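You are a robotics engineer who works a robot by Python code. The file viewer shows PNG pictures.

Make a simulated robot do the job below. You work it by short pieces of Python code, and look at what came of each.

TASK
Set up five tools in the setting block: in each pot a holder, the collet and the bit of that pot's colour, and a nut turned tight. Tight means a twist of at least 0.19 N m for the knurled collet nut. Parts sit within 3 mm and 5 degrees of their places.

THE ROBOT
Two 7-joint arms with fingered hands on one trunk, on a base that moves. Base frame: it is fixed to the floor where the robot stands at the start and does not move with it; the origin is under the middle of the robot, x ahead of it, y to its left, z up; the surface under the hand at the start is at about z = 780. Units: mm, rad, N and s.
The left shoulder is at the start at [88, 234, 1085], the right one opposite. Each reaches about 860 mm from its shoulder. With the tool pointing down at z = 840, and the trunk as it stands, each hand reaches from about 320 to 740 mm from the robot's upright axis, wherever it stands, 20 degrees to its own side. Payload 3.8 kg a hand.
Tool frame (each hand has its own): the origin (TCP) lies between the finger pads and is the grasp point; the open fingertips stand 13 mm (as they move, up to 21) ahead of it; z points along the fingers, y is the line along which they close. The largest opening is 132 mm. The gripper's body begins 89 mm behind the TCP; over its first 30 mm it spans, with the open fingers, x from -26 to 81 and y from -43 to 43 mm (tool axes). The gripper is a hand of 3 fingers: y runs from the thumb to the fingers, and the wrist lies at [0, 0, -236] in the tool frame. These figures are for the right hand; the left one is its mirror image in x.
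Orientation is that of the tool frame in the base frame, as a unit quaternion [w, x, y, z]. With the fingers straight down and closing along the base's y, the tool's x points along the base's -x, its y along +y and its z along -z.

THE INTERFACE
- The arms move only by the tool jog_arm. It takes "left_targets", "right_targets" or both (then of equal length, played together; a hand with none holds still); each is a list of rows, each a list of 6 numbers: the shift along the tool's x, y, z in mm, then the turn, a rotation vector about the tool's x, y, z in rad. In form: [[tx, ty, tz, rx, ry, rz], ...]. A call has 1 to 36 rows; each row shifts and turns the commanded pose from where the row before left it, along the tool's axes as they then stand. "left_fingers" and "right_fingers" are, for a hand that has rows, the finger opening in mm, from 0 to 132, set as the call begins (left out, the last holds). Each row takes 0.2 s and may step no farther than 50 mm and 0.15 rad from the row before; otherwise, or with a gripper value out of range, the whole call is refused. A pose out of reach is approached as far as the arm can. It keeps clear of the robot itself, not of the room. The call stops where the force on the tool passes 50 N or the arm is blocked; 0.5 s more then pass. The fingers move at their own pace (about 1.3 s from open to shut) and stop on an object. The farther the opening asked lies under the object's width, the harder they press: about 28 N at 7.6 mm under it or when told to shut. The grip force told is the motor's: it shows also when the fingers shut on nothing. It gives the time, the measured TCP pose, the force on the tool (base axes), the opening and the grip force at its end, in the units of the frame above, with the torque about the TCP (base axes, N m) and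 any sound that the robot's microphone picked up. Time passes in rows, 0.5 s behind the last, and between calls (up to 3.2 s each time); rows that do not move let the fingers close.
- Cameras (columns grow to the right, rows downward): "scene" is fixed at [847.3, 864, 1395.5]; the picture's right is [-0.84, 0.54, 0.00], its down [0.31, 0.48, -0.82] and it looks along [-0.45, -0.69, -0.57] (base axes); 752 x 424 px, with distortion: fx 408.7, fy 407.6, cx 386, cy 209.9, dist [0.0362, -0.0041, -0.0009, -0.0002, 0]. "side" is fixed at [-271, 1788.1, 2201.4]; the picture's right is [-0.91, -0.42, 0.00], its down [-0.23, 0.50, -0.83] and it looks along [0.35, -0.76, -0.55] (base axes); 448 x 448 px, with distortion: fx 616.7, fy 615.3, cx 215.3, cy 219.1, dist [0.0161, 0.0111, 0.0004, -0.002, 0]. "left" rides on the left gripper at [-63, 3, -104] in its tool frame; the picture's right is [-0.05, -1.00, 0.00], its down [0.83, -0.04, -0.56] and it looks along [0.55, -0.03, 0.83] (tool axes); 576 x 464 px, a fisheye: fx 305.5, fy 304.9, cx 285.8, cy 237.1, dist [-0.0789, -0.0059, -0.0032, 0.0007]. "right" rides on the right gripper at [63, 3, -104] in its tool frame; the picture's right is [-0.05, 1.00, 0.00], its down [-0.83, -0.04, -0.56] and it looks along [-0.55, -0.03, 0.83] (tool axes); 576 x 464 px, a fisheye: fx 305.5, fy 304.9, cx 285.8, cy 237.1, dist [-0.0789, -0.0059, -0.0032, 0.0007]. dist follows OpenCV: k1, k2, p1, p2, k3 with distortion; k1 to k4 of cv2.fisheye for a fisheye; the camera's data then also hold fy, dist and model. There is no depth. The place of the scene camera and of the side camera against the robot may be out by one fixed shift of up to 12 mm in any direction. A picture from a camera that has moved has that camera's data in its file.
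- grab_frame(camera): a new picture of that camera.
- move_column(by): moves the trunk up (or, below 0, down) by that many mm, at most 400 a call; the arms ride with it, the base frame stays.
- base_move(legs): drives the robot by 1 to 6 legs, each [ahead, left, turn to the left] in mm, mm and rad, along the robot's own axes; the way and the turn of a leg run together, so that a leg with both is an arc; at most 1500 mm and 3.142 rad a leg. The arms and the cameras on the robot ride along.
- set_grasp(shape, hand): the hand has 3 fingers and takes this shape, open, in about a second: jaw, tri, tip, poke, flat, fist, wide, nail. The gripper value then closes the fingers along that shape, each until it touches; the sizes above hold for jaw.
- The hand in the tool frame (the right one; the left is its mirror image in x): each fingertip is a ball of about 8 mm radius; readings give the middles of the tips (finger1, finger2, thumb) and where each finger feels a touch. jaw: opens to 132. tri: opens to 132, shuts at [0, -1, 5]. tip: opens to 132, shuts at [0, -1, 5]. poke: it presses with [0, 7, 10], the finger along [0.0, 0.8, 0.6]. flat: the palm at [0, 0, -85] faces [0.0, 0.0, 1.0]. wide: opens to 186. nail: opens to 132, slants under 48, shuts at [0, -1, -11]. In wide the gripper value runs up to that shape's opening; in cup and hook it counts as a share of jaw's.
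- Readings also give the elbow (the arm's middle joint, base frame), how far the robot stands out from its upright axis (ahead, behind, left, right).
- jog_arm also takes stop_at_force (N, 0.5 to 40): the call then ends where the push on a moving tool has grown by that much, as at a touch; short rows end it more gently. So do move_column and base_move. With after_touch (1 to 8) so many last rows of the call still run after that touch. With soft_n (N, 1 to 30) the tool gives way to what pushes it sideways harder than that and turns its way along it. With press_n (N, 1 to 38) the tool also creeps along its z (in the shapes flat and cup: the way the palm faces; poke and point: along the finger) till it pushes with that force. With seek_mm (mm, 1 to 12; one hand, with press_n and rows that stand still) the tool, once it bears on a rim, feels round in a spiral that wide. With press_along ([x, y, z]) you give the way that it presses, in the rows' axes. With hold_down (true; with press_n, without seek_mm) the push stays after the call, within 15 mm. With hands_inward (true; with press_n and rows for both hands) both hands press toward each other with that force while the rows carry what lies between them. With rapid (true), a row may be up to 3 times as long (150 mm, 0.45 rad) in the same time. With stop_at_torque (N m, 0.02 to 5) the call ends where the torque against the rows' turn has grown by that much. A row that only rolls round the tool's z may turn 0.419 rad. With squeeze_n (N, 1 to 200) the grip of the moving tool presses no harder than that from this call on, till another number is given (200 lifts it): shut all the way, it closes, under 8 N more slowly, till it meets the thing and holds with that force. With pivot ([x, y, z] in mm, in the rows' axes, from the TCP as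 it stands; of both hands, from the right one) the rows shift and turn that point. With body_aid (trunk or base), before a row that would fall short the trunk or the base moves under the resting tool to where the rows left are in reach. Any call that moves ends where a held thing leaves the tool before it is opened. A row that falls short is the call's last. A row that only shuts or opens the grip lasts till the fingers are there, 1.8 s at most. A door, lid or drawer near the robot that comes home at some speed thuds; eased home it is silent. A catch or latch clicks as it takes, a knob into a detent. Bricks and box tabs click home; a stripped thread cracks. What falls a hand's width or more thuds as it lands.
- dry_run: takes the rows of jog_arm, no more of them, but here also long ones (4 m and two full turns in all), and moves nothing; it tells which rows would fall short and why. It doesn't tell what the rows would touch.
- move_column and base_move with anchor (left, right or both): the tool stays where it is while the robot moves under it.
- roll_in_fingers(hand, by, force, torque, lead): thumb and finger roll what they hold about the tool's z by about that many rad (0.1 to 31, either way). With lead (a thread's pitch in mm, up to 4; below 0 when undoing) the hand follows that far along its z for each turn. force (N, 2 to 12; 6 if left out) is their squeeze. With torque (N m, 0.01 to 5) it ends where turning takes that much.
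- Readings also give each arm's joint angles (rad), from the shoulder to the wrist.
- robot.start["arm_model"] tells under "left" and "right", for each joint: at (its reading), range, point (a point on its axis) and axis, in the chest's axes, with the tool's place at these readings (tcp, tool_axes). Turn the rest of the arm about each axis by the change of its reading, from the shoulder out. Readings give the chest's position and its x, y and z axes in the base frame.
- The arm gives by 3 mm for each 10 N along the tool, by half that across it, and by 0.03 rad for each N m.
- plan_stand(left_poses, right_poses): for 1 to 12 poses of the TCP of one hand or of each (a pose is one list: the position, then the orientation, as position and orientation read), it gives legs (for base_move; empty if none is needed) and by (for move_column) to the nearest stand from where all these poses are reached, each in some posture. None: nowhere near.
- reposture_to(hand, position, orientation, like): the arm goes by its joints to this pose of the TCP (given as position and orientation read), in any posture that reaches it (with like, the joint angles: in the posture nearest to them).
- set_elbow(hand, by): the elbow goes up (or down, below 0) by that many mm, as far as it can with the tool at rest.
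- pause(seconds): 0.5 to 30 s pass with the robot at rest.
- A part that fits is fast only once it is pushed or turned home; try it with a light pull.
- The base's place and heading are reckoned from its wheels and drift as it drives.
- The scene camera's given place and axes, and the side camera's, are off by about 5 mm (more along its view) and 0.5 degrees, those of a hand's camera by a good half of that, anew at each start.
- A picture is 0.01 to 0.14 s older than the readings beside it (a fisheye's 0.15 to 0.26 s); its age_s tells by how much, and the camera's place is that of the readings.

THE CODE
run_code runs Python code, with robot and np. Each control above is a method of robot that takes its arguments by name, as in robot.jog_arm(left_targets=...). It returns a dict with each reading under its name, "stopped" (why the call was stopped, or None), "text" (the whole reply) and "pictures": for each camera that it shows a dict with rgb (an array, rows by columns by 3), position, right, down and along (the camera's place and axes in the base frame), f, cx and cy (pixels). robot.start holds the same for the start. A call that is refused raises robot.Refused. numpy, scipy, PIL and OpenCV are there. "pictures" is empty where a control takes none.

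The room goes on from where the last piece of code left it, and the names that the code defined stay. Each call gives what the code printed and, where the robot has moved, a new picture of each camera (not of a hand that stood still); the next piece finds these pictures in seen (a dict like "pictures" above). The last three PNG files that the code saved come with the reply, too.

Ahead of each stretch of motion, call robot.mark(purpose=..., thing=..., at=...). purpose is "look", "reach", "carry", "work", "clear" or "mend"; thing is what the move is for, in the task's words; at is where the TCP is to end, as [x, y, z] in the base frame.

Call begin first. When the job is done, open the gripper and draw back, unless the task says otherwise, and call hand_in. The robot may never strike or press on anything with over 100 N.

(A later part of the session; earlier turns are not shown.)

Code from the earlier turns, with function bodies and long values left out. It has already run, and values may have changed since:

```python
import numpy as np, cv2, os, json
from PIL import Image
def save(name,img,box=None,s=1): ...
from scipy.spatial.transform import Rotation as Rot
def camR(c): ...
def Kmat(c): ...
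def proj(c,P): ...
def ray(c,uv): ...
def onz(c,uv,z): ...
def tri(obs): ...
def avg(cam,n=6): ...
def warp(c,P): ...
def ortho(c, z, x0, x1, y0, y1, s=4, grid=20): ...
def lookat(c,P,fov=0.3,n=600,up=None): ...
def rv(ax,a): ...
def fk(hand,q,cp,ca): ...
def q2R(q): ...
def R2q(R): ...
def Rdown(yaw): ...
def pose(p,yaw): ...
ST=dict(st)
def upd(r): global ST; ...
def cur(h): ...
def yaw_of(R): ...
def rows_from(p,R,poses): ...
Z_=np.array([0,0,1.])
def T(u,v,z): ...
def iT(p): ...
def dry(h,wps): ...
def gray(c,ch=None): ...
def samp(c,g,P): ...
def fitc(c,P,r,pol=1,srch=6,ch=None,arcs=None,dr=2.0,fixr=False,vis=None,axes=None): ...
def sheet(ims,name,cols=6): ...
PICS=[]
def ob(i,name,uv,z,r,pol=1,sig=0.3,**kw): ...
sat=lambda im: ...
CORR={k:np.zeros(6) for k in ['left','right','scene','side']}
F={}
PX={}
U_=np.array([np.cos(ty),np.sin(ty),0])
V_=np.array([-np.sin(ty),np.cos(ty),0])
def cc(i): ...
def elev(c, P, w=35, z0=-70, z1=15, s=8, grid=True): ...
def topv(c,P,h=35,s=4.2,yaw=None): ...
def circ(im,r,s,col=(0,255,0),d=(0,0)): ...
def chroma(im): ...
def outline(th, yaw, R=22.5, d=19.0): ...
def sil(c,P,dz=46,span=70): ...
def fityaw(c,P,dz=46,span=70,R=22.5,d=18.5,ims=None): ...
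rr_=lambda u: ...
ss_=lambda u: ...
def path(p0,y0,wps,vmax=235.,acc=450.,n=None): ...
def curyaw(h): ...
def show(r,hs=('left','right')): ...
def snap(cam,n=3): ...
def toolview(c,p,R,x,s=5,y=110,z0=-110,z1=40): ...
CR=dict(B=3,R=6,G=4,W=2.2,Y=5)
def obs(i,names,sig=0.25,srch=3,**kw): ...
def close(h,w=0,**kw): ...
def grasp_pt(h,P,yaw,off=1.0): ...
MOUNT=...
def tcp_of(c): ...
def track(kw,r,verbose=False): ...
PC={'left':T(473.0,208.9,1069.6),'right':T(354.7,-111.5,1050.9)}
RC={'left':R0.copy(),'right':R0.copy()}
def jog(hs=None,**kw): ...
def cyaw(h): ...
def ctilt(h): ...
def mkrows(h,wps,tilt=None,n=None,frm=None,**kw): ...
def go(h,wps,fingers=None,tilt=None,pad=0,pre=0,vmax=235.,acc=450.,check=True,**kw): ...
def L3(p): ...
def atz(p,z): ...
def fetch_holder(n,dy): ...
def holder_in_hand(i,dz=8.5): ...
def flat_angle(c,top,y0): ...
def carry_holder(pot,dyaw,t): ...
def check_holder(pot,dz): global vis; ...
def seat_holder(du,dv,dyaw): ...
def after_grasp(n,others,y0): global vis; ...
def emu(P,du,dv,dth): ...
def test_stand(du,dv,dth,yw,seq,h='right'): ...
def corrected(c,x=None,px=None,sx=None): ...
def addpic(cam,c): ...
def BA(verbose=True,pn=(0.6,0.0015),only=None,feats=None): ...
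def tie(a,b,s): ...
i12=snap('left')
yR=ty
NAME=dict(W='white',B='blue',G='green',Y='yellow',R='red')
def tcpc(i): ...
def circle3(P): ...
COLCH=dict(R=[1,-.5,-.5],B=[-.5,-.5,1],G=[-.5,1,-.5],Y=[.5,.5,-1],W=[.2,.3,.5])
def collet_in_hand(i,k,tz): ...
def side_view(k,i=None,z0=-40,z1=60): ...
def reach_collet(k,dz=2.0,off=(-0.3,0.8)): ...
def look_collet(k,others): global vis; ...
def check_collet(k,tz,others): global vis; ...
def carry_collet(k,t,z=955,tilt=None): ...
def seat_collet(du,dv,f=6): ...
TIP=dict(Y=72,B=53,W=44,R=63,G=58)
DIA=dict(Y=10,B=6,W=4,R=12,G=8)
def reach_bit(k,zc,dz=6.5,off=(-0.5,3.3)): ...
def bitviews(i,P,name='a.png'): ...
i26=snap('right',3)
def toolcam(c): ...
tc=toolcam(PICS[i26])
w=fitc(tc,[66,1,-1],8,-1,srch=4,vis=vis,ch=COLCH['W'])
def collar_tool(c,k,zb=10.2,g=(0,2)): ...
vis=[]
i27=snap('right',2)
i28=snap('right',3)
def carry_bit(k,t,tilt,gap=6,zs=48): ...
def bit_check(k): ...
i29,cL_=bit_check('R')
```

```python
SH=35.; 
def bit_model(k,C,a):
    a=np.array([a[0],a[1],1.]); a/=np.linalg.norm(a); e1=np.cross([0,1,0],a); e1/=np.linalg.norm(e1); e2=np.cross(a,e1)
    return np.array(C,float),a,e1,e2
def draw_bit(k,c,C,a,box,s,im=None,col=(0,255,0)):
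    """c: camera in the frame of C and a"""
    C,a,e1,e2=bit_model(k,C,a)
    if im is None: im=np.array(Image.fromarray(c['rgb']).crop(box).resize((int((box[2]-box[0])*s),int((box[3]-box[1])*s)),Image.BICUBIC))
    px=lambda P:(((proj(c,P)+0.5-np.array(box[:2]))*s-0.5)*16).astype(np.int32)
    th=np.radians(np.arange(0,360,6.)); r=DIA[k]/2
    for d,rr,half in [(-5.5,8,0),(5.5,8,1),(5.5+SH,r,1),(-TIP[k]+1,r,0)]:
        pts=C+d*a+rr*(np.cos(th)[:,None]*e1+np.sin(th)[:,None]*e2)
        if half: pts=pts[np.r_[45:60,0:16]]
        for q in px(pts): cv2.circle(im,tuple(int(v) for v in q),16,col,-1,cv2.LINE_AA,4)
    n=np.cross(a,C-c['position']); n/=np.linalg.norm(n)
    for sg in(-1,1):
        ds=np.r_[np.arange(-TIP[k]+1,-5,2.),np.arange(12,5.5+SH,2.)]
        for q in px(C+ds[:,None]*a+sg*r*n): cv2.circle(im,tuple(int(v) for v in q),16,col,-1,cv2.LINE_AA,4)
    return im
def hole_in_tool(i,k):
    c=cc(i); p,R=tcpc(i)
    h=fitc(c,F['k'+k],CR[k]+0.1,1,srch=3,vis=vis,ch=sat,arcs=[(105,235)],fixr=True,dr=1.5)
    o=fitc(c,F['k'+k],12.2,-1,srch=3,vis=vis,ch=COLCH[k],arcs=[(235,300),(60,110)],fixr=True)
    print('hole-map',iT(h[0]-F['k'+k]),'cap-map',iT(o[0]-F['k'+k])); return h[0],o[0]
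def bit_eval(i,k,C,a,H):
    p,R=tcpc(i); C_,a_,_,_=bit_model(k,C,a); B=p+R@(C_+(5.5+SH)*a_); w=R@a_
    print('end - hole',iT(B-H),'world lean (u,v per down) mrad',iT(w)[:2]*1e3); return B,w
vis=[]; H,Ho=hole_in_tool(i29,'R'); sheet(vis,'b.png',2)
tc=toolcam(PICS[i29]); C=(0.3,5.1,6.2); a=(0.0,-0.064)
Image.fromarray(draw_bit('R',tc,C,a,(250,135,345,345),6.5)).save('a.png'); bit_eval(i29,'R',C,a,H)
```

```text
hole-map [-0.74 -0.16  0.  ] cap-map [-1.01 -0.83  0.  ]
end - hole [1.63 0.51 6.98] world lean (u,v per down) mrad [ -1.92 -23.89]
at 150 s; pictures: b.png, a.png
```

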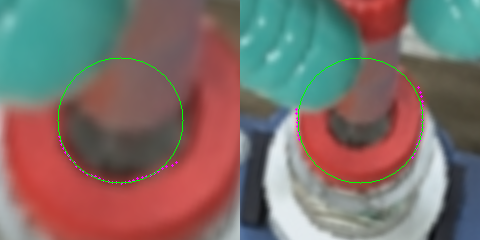

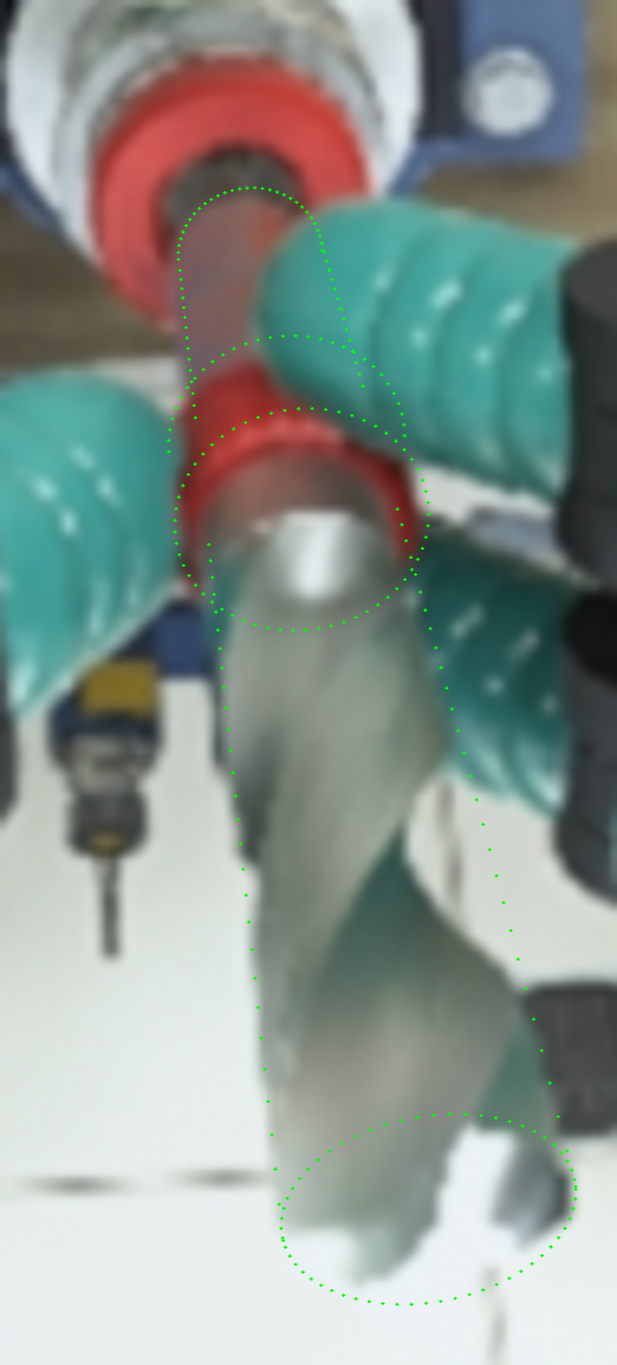

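```python
def insert_bit(k,C,a,dB,lean,gap,depth=36,f=5,slow=1.5):
    """dB: (du,dv) shift of the shank's end; lean: world lean (u,v per down) to take out"""
    C_,a_,_,_=bit_model(k,C,a); Bt=C_+(5.5+SH)*a_; p,R=PC['right'],RC['right']
    w=lean[0]*U_+lean[1]*V_-Z_; w/=np.linalg.norm(w); rvv=np.cross(w,-Z_); B0=p+R@Bt
    d1=max(gap-2.5,0); poses=[]; n1=max(2,int(np.ceil(max(np.hypot(*dB)/1.0,d1/2.5))))
    for j in range(1,n1+1):
        s=j/n1; R1=Rot.from_rotvec(rvv*s).as_matrix()@R; B=B0+T(dB[0],dB[1],-d1)*s; poses.append((B-R1@Bt,R1))
    z=-d1
    while z>-(gap+depth):
        z-=slow if z>-(gap+4) else (3 if z>-(gap+10) or z<-(gap+28) else 4.8)
        poses.append((B0+T(dB[0],dB[1],z)-R1@Bt,R1))
    r=jog(right_targets=rows_from(p,R,poses),stop_at_force=f); return r
z0=ST['right_position'][2]
r=insert_bit('R',(0.3,5.1,6.2),(0,-0.068),(-1.3,-0.1),(-0.002,-0.027),7)
print('went down',z0-r['right_position'][2])
i30,cL_=bit_check('R')
```

```text
t=152.1 stop=stopped in row 9 (right hand): the force on the tool changed by as much as was asked; the commanded pose now lies on the row's line, as far along as the tool got
 right p=[370.7 185.2 971.9] uv=[334.51 244.58] yaw-ty=0.1 tilt=[-64.29  -0.66] F=[0.1, -1.0, -0.2] M=[0.03, 0.0, -0.01] w=9.1 gf=10.5
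   tips=[[13.1, 9.5, 4.0], [-12.4, 11.0, 5.5], [0.3, -11.6, 3.2]] q=[2.295, 0.236, -1.203, 1.192, 1.737, -1.658, 0.077]
  | right_touch: [[6.6, 7.1, 4.4], [-7.6, 8.5, 4.0], [-0.5, -4.6, 3.3]]
  | right joints allow a turn about the tool's z of: [2.967, -2.967]
  | stopped in row 9 (right hand): the force on the tool changed by as much as was asked; the commanded pose now lies on the row's line, as far along as the tool got
  right cmd [334.54 242.81 971.9 ] meas-cmd [-0.02  1.77  0.  ] rot [-2.3   1.44 -1.64] cmd tilt [-61.99  -2.  ]
went down 9.399999999999977
TCP by camera [335.56 244.14 971.14]
at 152 s; pictures: scene, right, side, a.png, b.png, c.png
```

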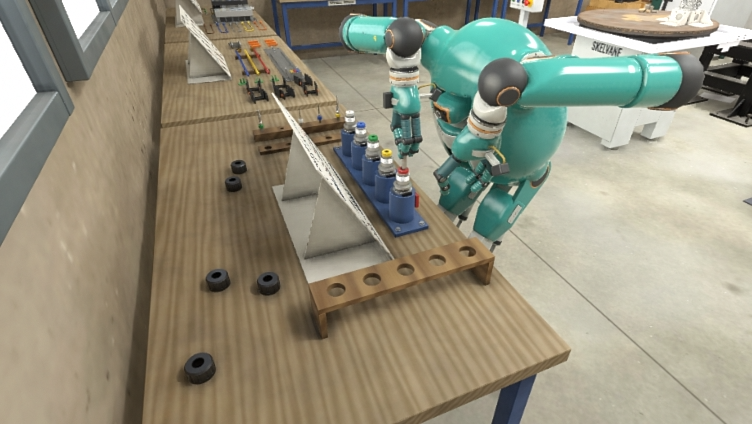

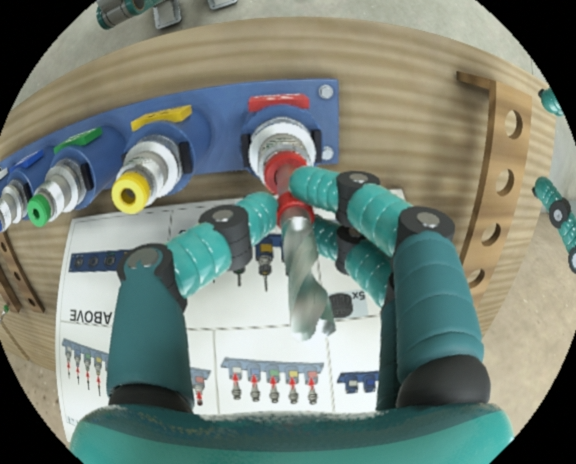

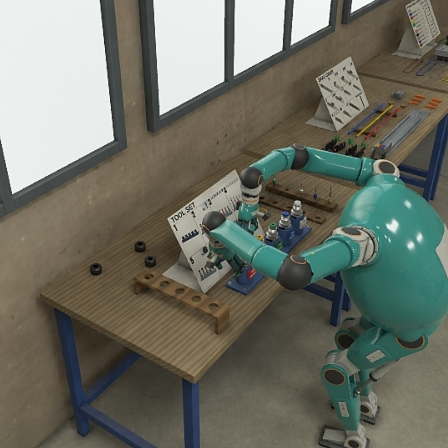

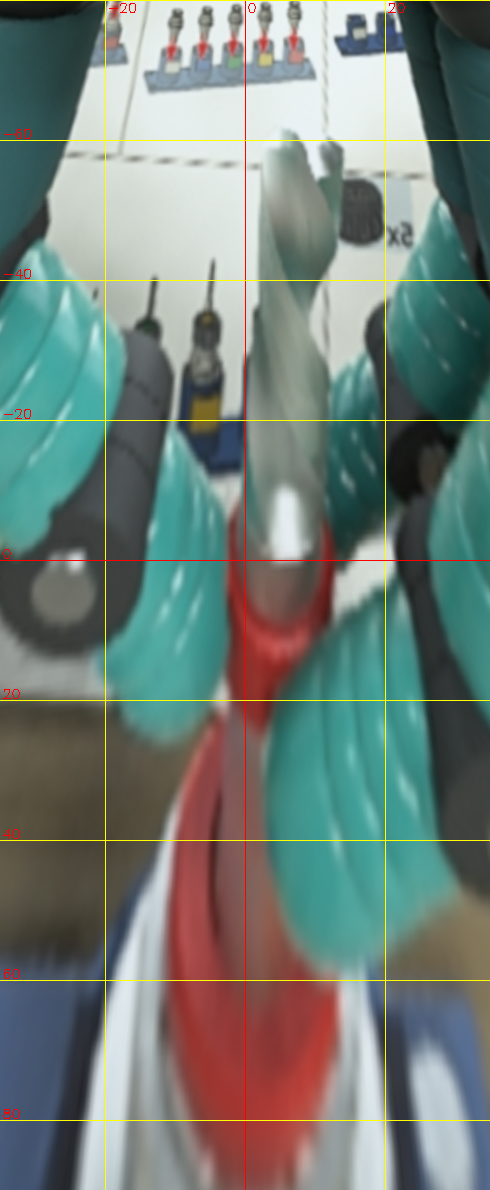

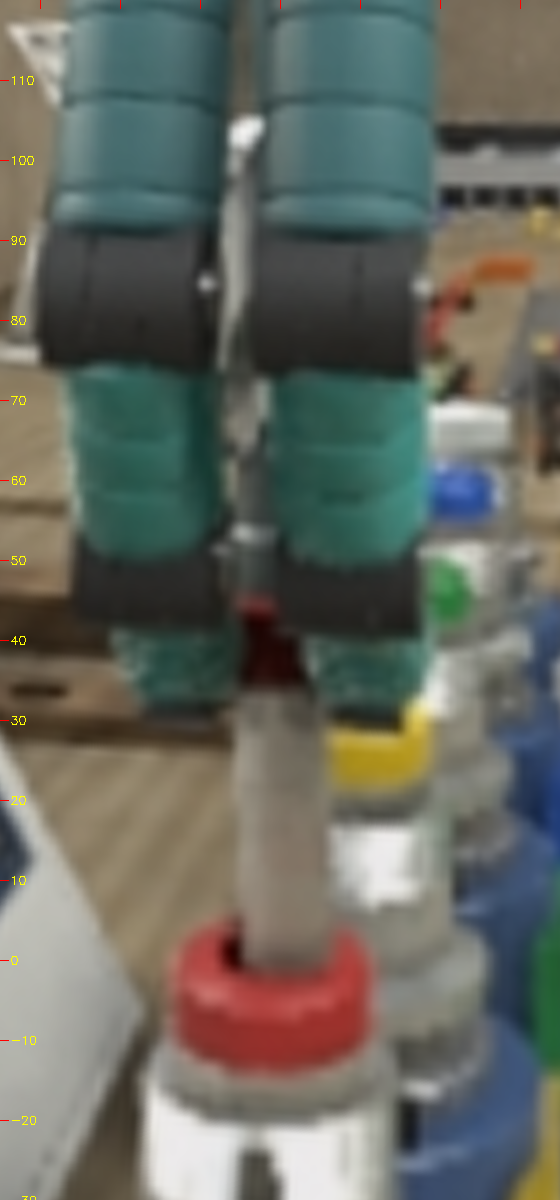

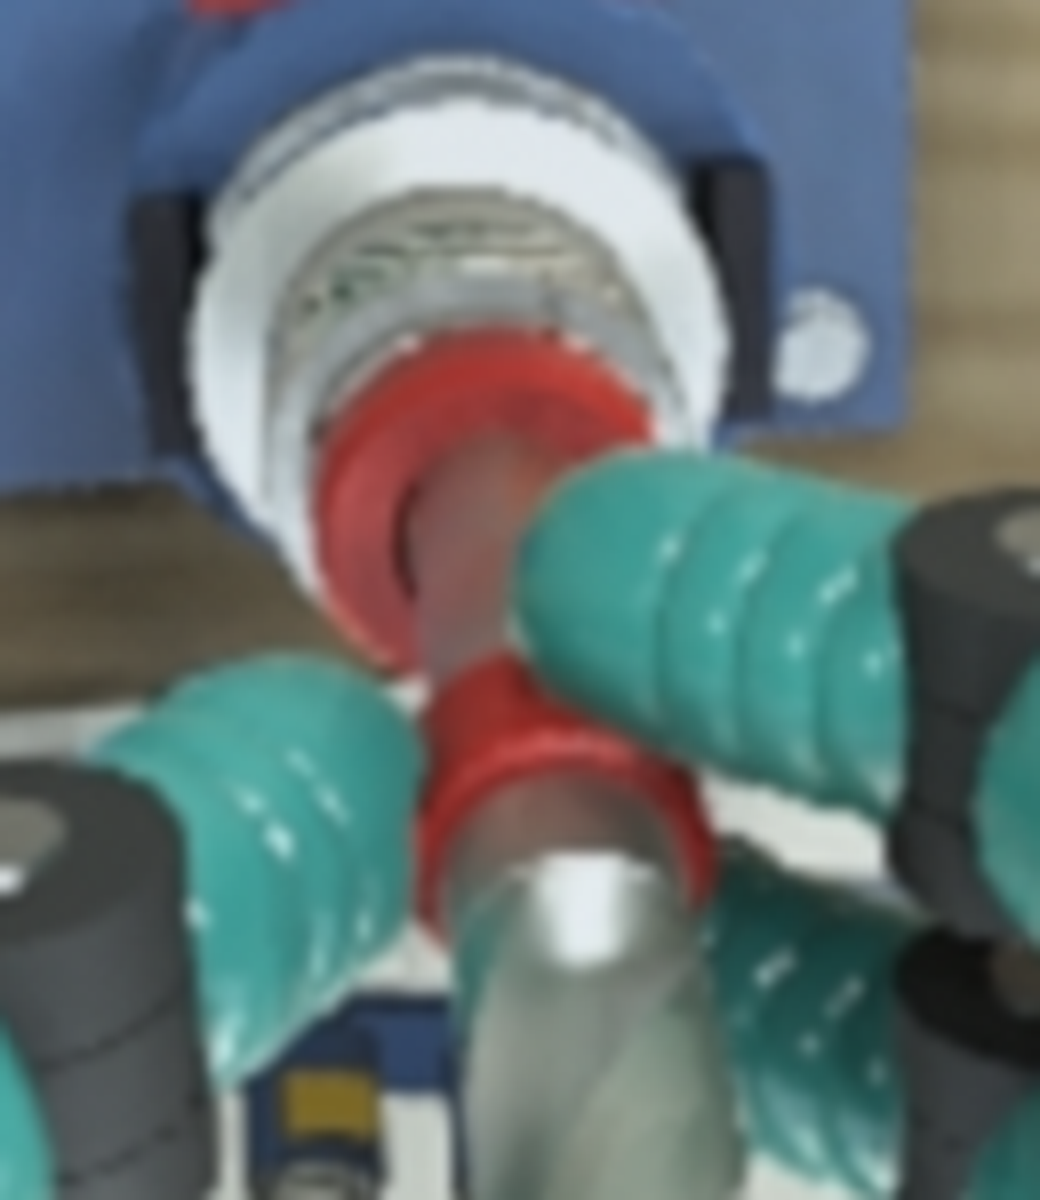

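```python
def shift_bit(k,C,a,dB,lean,dz=0,n=3):
    C_,a_,_,_=bit_model(k,C,a); Bt=C_+(5.5+SH)*a_; p,R=PC['right'],RC['right']
    w=lean[0]*U_+lean[1]*V_-Z_; w/=np.linalg.norm(w); rvv=np.cross(w,-Z_); B0=p+R@Bt; poses=[]
    for j in range(1,n+1):
        s=j/n; R1=Rot.from_rotvec(rvv*s).as_matrix()@R; poses.append((B0+T(dB[0],dB[1],dz)*s-R1@Bt,R1))
    return jog(right_targets=rows_from(p,R,poses))
r=shift_bit('R',(0.3,5.0,5.2),(0.02,-0.062),(2.0,-0.7),(-0.02,0))
i31,cL_=bit_check('R')
```

```text
t=153.1 stop=None
 right p=[373.3 182.8 971.4] uv=[337.48 242.65] yaw-ty=0.1 tilt=[-62.29 -24.92] F=[0.8, 0.2, -0.7] M=[-0.01, 0.01, 0.01] w=8.1 gf=9.1
   tips=[[11.9, 9.3, 4.7], [-12.4, 11.0, 5.5], [0.3, -11.6, 3.2]] q=[2.3, 0.239, -1.21, 1.208, 1.721, -1.655, 0.087]
  | right_touch: [[6.1, 7.4, 4.9], [-8.0, 6.4, 3.9], [-0.9, -4.9, 3.2]]
  | right joints allow a turn about the tool's z of: [2.967, -2.967]
  right cmd [335.63 242.11 971.91] meas-cmd [ 1.85  0.54 -0.51] rot [-0.34 -2.84 -1.15] cmd tilt [-61.98 -22.01]
TCP by camera [336.04 244.5  970.77]
at 153 s; pictures: scene, side, a.png, b.png, c.png
```

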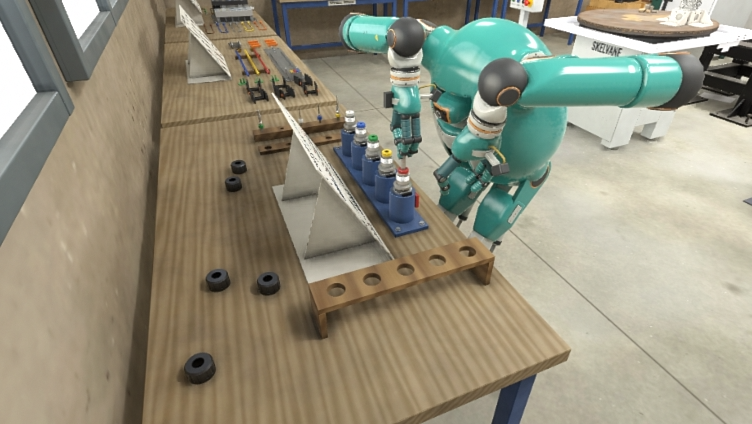

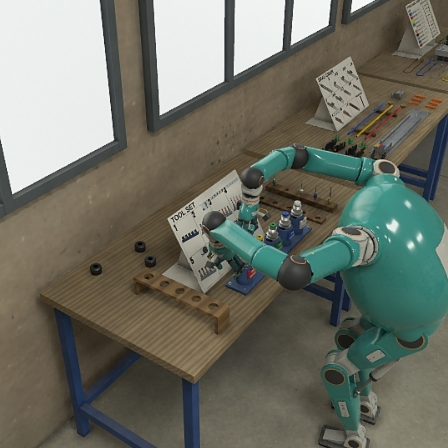

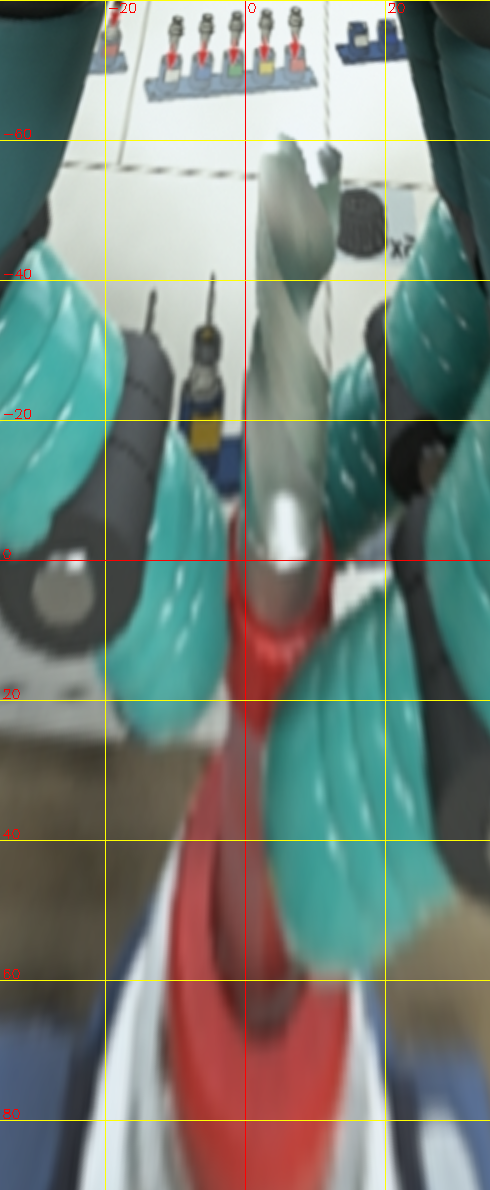

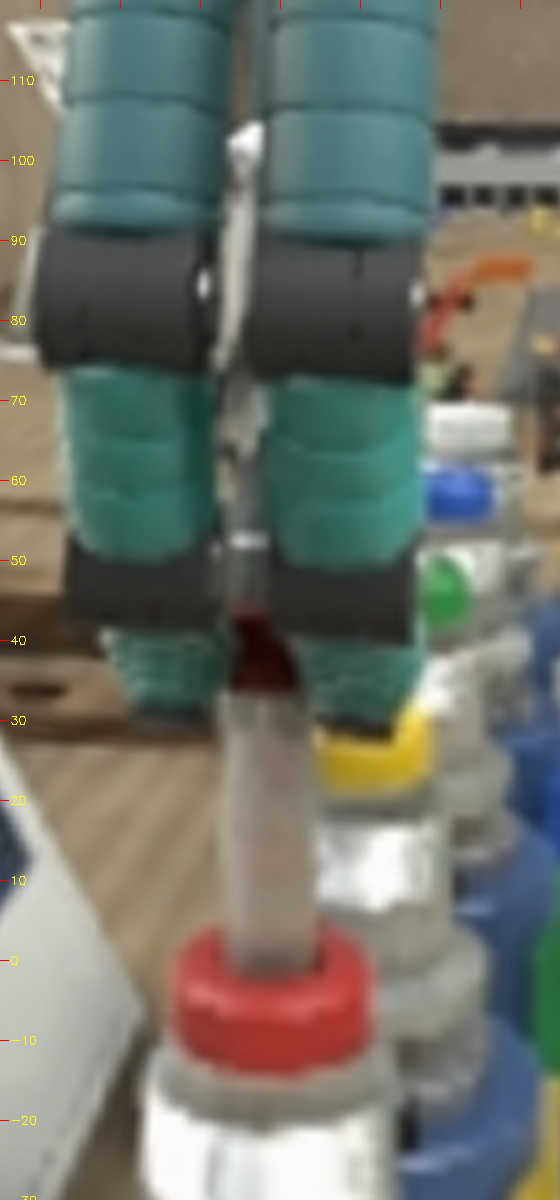

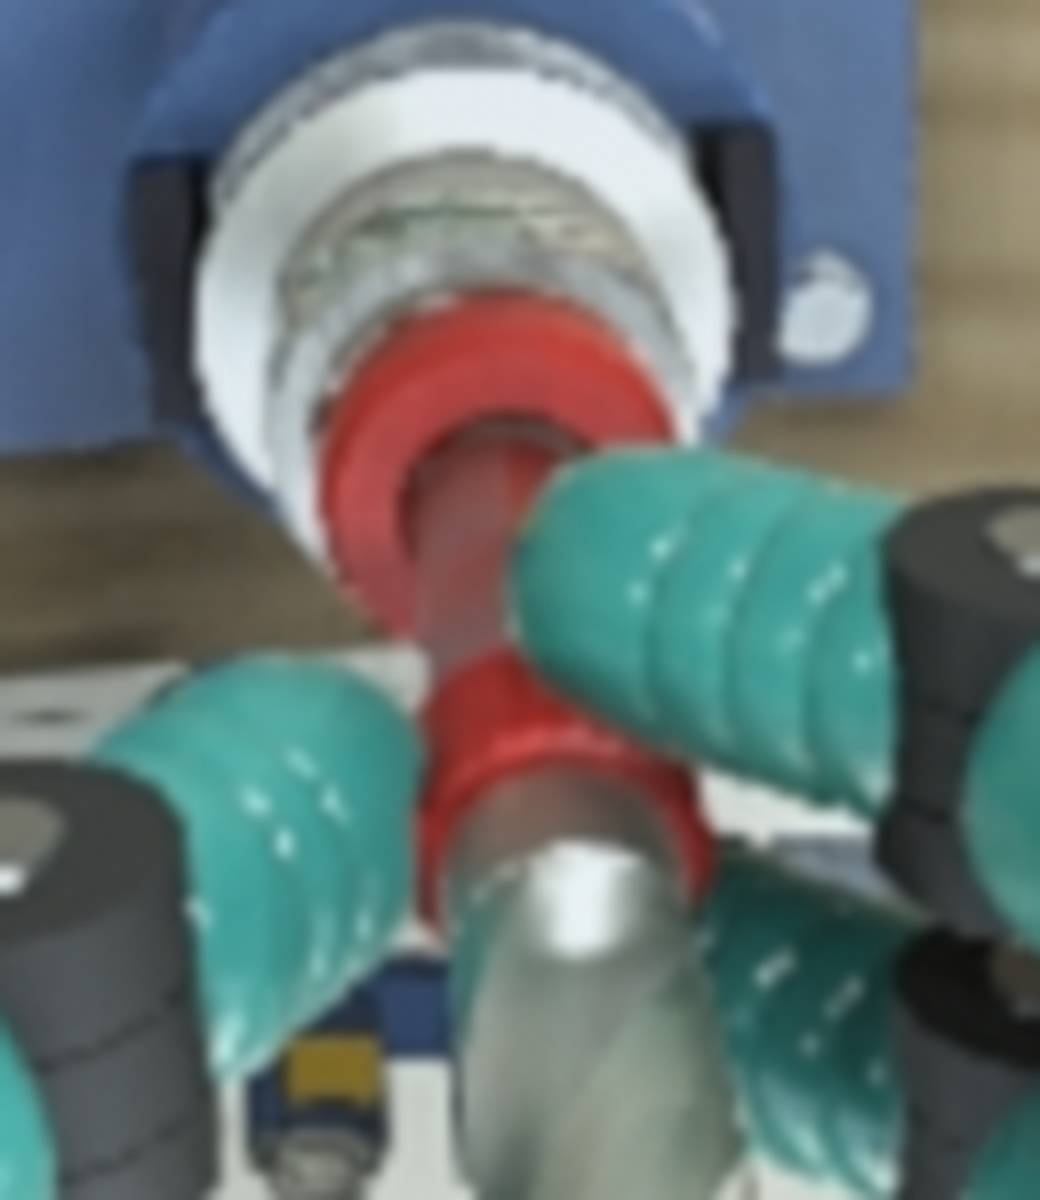

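```python
def down_rows(steps,h='right'):
    d=RC[h].T@(-Z_); return [[float(a) for a in np.r_[d*s,0,0,0]] for s in steps]
z0=ST['right_position'][2]
r=jog(right_targets=down_rows([1.5,1.5,2,3,4.8,4.8,4.8,4.8,3,2.5,2,2,2]),stop_at_force=7)
print('went down',z0-r['right_position'][2])
i32,cL_=bit_check('R')
```

```text
t=156.1 stop=stopped in row 12 (right hand): the force on the tool changed by as much as was asked; the commanded pose now lies on the row's line, as far along as the tool got
 right p=[372.2 183.9 939.8] uv=[336.21 243.55] yaw-ty=0.2 tilt=[-62.28 -24.98] F=[1.3, 0.3, 1.7] M=[0.03, -0.02, 0.02] w=6.7 gf=10.2
   tips=[[11.9, 9.3, 4.7], [-12.4, 11.0, 5.5], [0.3, -11.6, 3.2]] q=[2.248, 0.234, -1.23, 1.244, 1.679, -1.616, 0.106]
  | right_touch: [[7.0, 6.3, 6.6], [-6.4, 7.4, 5.1], [-1.2, -5.2, 3.5]]
  | right joints allow a turn about the tool's z of: [2.967, -2.967]
  | stopped in row 12 (right hand): the force on the tool changed by as much as was asked; the commanded pose now lies on the row's line, as far along as the tool got
  right cmd [335.63 242.11 939.8 ] meas-cmd [0.58 1.44 0.  ] rot [-0.37 -2.78 -3.14] cmd tilt [-61.98 -22.01]
went down 31.600000000000023
TCP by camera [334.7  243.96 940.76]
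at 156 s; pictures: scene, right, side, a.png, b.png, c.png
```

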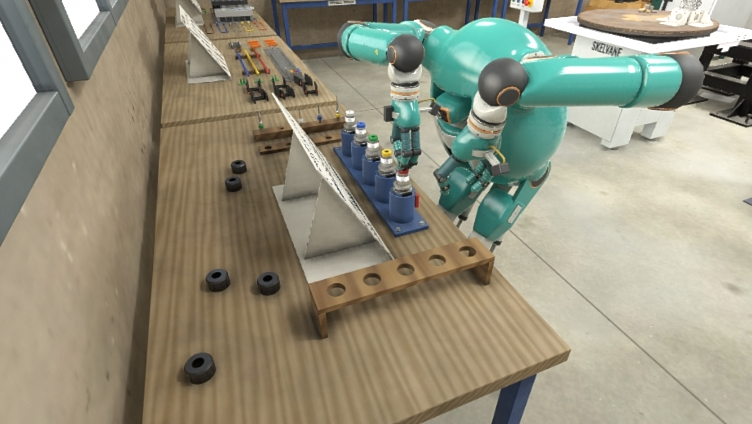

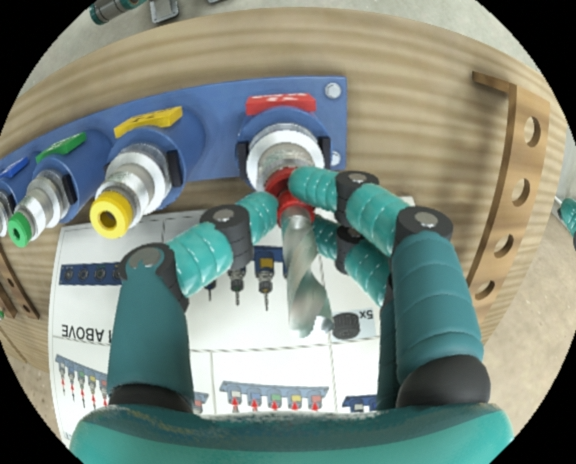

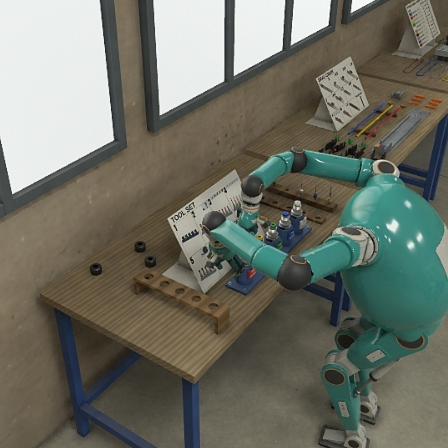

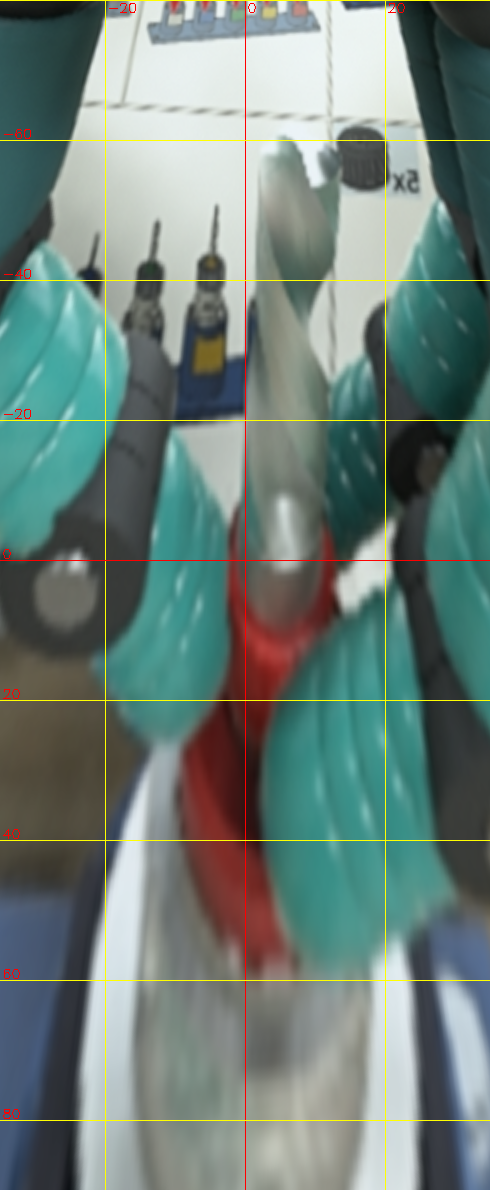

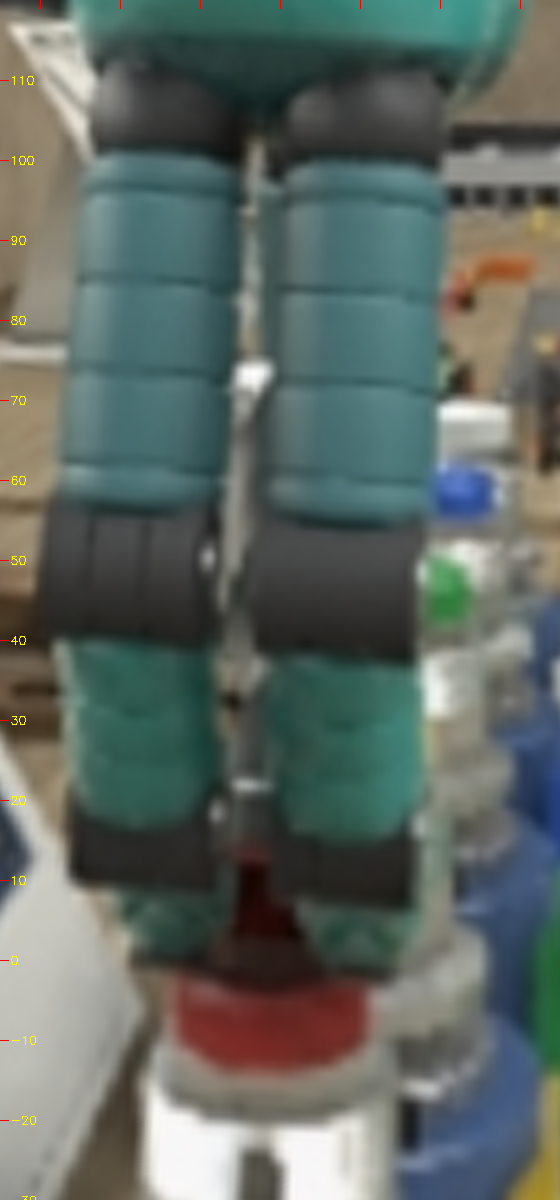

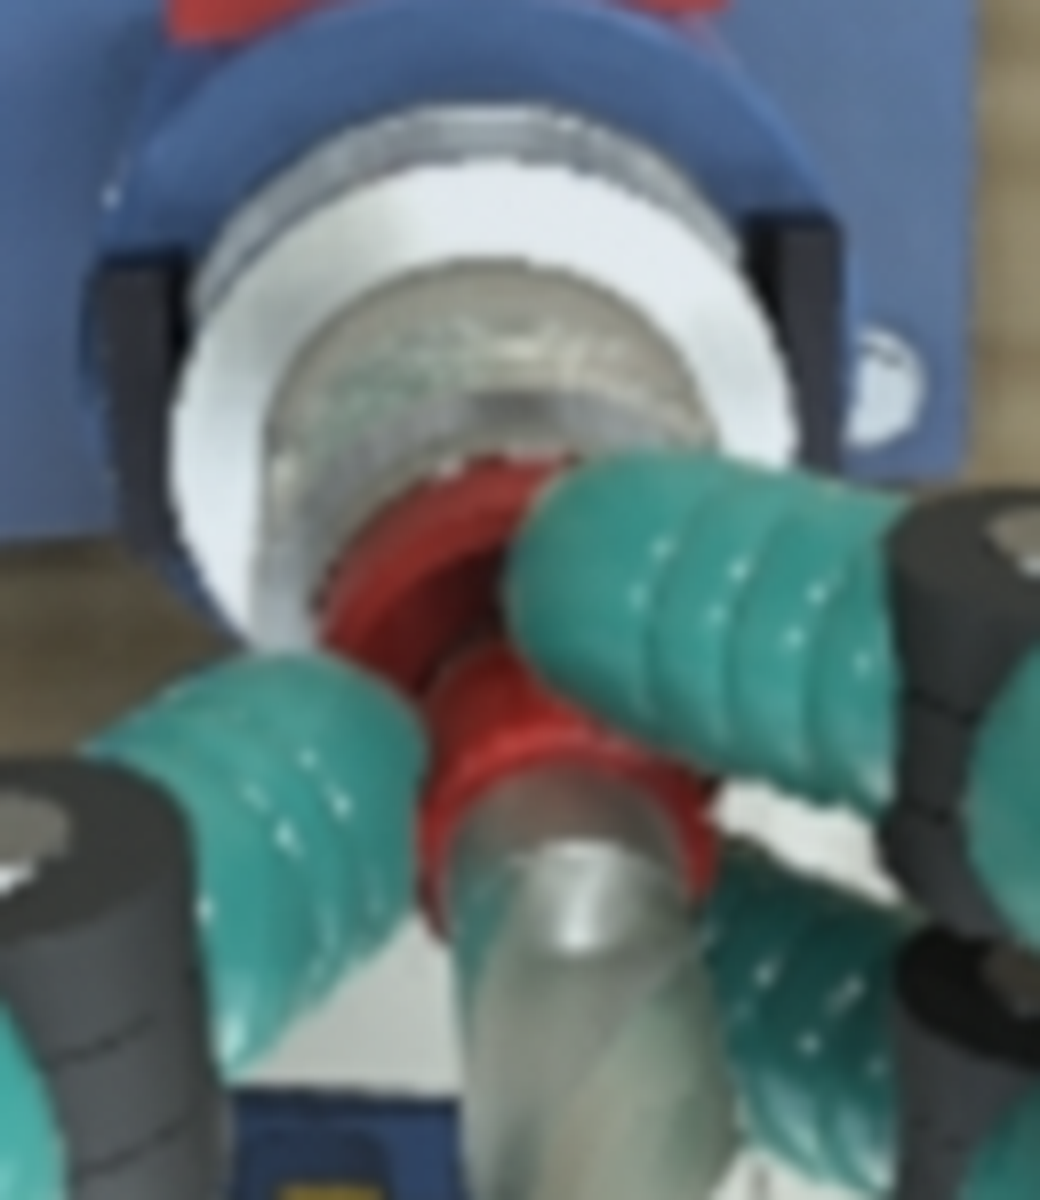

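```python
for k,n in enumerate('YBWRG'): F['b'+n]=T(305.5+68*k+1.2,-370.3-1.8,823)
def reach_bit(k,zc,dz=7.3,off=(0,4.6)):
    g=F['b'+k]+[0,0,dz]-Rdown(yR)@np.array([off[0],off[1],0])
    robot.mark(purpose='reach',thing=NAME[k]+' bit',at=L3(g))
    p=PC['right']; y0=cyaw('right'); u0,u1=iT(p)[0],iT(g)[0]; zt=823+TIP[k]+35
    wps=[(atz(p,zc),y0,130,14)]
    if iT(p)[1]>-100: wps.append((T(u0+(u1-u0)*0.25,-200,max(zt+30,975)),yR,None,70))
    wps+=[(atz(g,zt+12),yR,None,16),(g+[0,0,10],yR,80,3),(g,yR,25)]
    go('right',wps,fingers=32,pre=2)
def look_bit(k):
    global vis
    i=snap('right',3); vis=[]; z=0.5*(tcp_of(PICS[i])[0][2]+ST['right_position'][2]); zb=10.2+(z-827.4)
    o=fitc(toolcam(PICS[i]),[0,4,zb],7.9,-1,srch=4,vis=vis,ch=COLCH[k],arcs=[(-75,75)],fixr=True)[0]; print('z',z,'collar bottom edge in tool',o)
    sheet(vis,'c.png',1); bitviews(i,None); return i,o
def row_view(ks):
    cL_=corrected(dict(avg('left',3),cam='left'),None,PX.get(i12))
    Image.fromarray(np.hstack([elev(cL_,F['k'+k],w=22,z0=-35,z1=85,s=7) for k in ks])).save('b.png')
reach_bit('Y',1026); i33,o=look_bit('Y'); row_view('R')
```

```text
t=163.0 stop=None
 right p=[ 239.8 -422.2  828.8] uv=[ 307.02 -376.16] yaw-ty=0.2 tilt=[-2.16 -1.83] F=[0.8, -0.7, -0.6] M=[0.03, 0.01, 0.03] w=33.4 gf=0.1
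   tips=[[12.4, 24.2, 4.7], [-12.3, 24.5, 4.8], [-0.4, -24.7, 4.5]] q=[1.461, 2.196, -1.349, 2.363, 1.714, -1.079, -0.864]
  | right joints allow a turn about the tool's z of: [3.84, -2.094]
  right cmd [ 306.7 -376.7  830.3] meas-cmd [ 0.32  0.54 -1.5 ] rot [-2.16 -1.82 -3.88] cmd tilt [ 0. -0.]
z 829.1308833691443 collar bottom edge in tool [ 1.15  4.08 11.93]
at 163 s; pictures: scene, right, side, c.png, a.png, b.png
```

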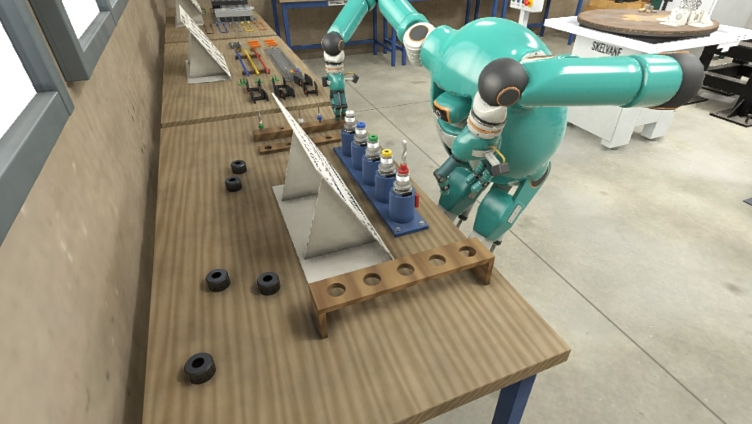

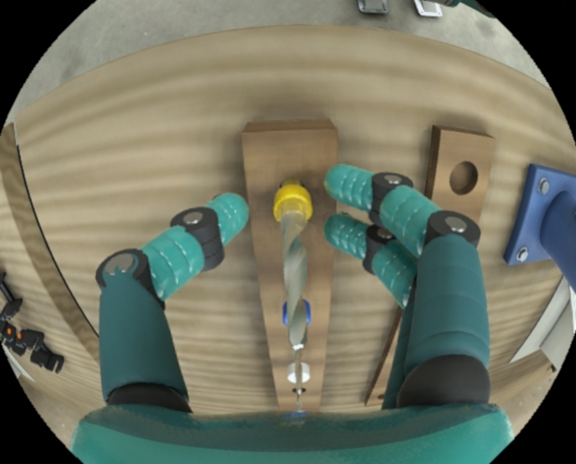

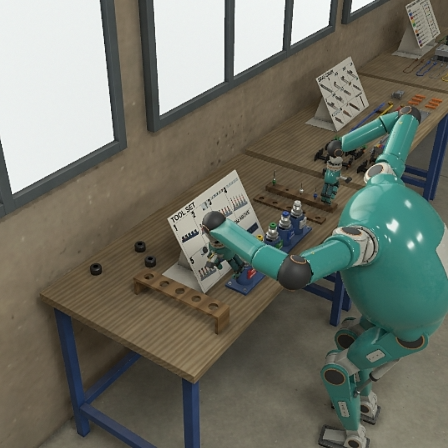

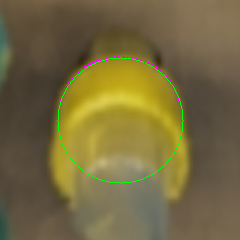

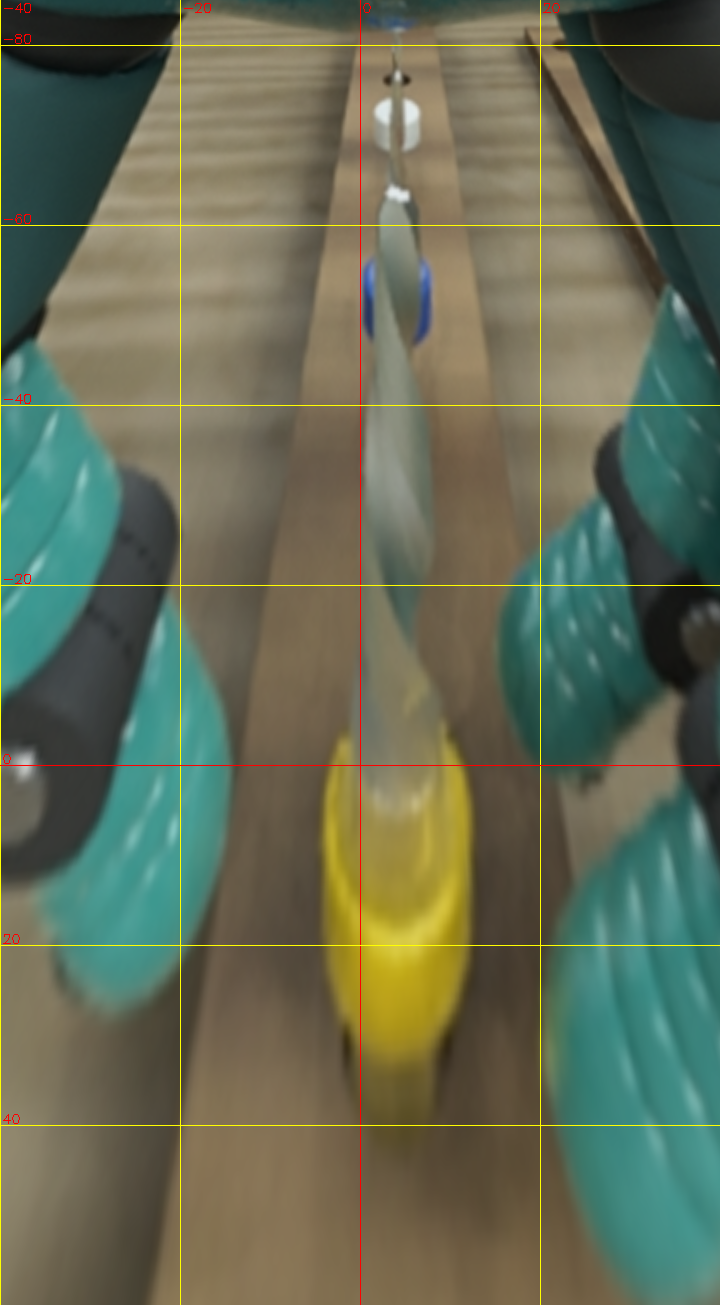

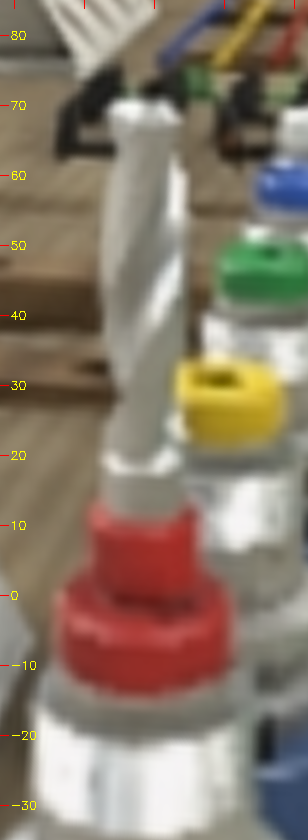

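```python
def grip_bit(k,o,w=4.5):
    d=T(-(o[0]+0.6),o[1]-4.7,-(o[2]-11.0))
    if np.linalg.norm(d[:2])>1.0 or abs(d[2])>1.2: go('right',[(PC['right']+d*0.9,yR,25)],check=False)
    r=jog(right_targets=[[0.]*6]*4,right_fingers=w,squeeze_n=20)
    i=snap('right',3); bitviews(i,None); print(circle3(ST['right_fingertips'])); return i
i34=grip_bit('Y',o)
```

```text
t=163.4 stop=None
 right p=[ 238.2 -421.   828.6] uv=[ 305.24 -375.24] yaw-ty=0.1 tilt=[-2.16 -1.83] F=[0.4, 0.2, -0.6] M=[0.0, 0.0, -0.02] w=33.4 gf=0.1
   tips=[[12.4, 24.2, 4.7], [-12.3, 24.5, 4.8], [-0.4, -24.7, 4.5]] q=[1.459, 2.201, -1.351, 2.367, 1.712, -1.075, -0.866]
  | right joints allow a turn about the tool's z of: [3.84, -2.094]
  right cmd [ 305.13 -377.26  829.46] meas-cmd [ 0.12  2.02 -0.86] rot [-2.16 -1.82 -1.88] cmd tilt [ 0. -0.]
t=165.3 stop=None
 right p=[ 238.3 -421.   828.5] uv=[ 305.34 -375.23] yaw-ty=0.1 tilt=[-2.16 -1.83] F=[-0.2, -0.2, 0.2] M=[-0.01, -0.01, 0.0] w=9.3 gf=12.5
   tips=[[12.1, 9.5, 3.7], [-11.5, 11.1, 4.4], [0.2, -11.0, 2.9]] q=[1.459, 2.201, -1.353, 2.367, 1.712, -1.073, -0.866]
  | left_mean force: [0.05, 0.0, -0.14]
  | right_mean force: [0.09, 0.03, -0.03]
  | right_touch: [[7.2, 6.7, 3.7], [-7.7, 8.9, 5.1], [-1.8, -3.7, 3.0]]
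  | right joints allow a turn about the tool's z of: [3.84, -2.094]
  right cmd [ 305.13 -377.26  829.46] meas-cmd [ 0.21  2.04 -0.96] rot [-2.16 -1.82 -1.88] cmd tilt [ 0. -0.]
(array([-0.2 ,  2.94]), np.float64(13.94139608110189))
at 165 s; pictures: scene, right, side, a.png
```

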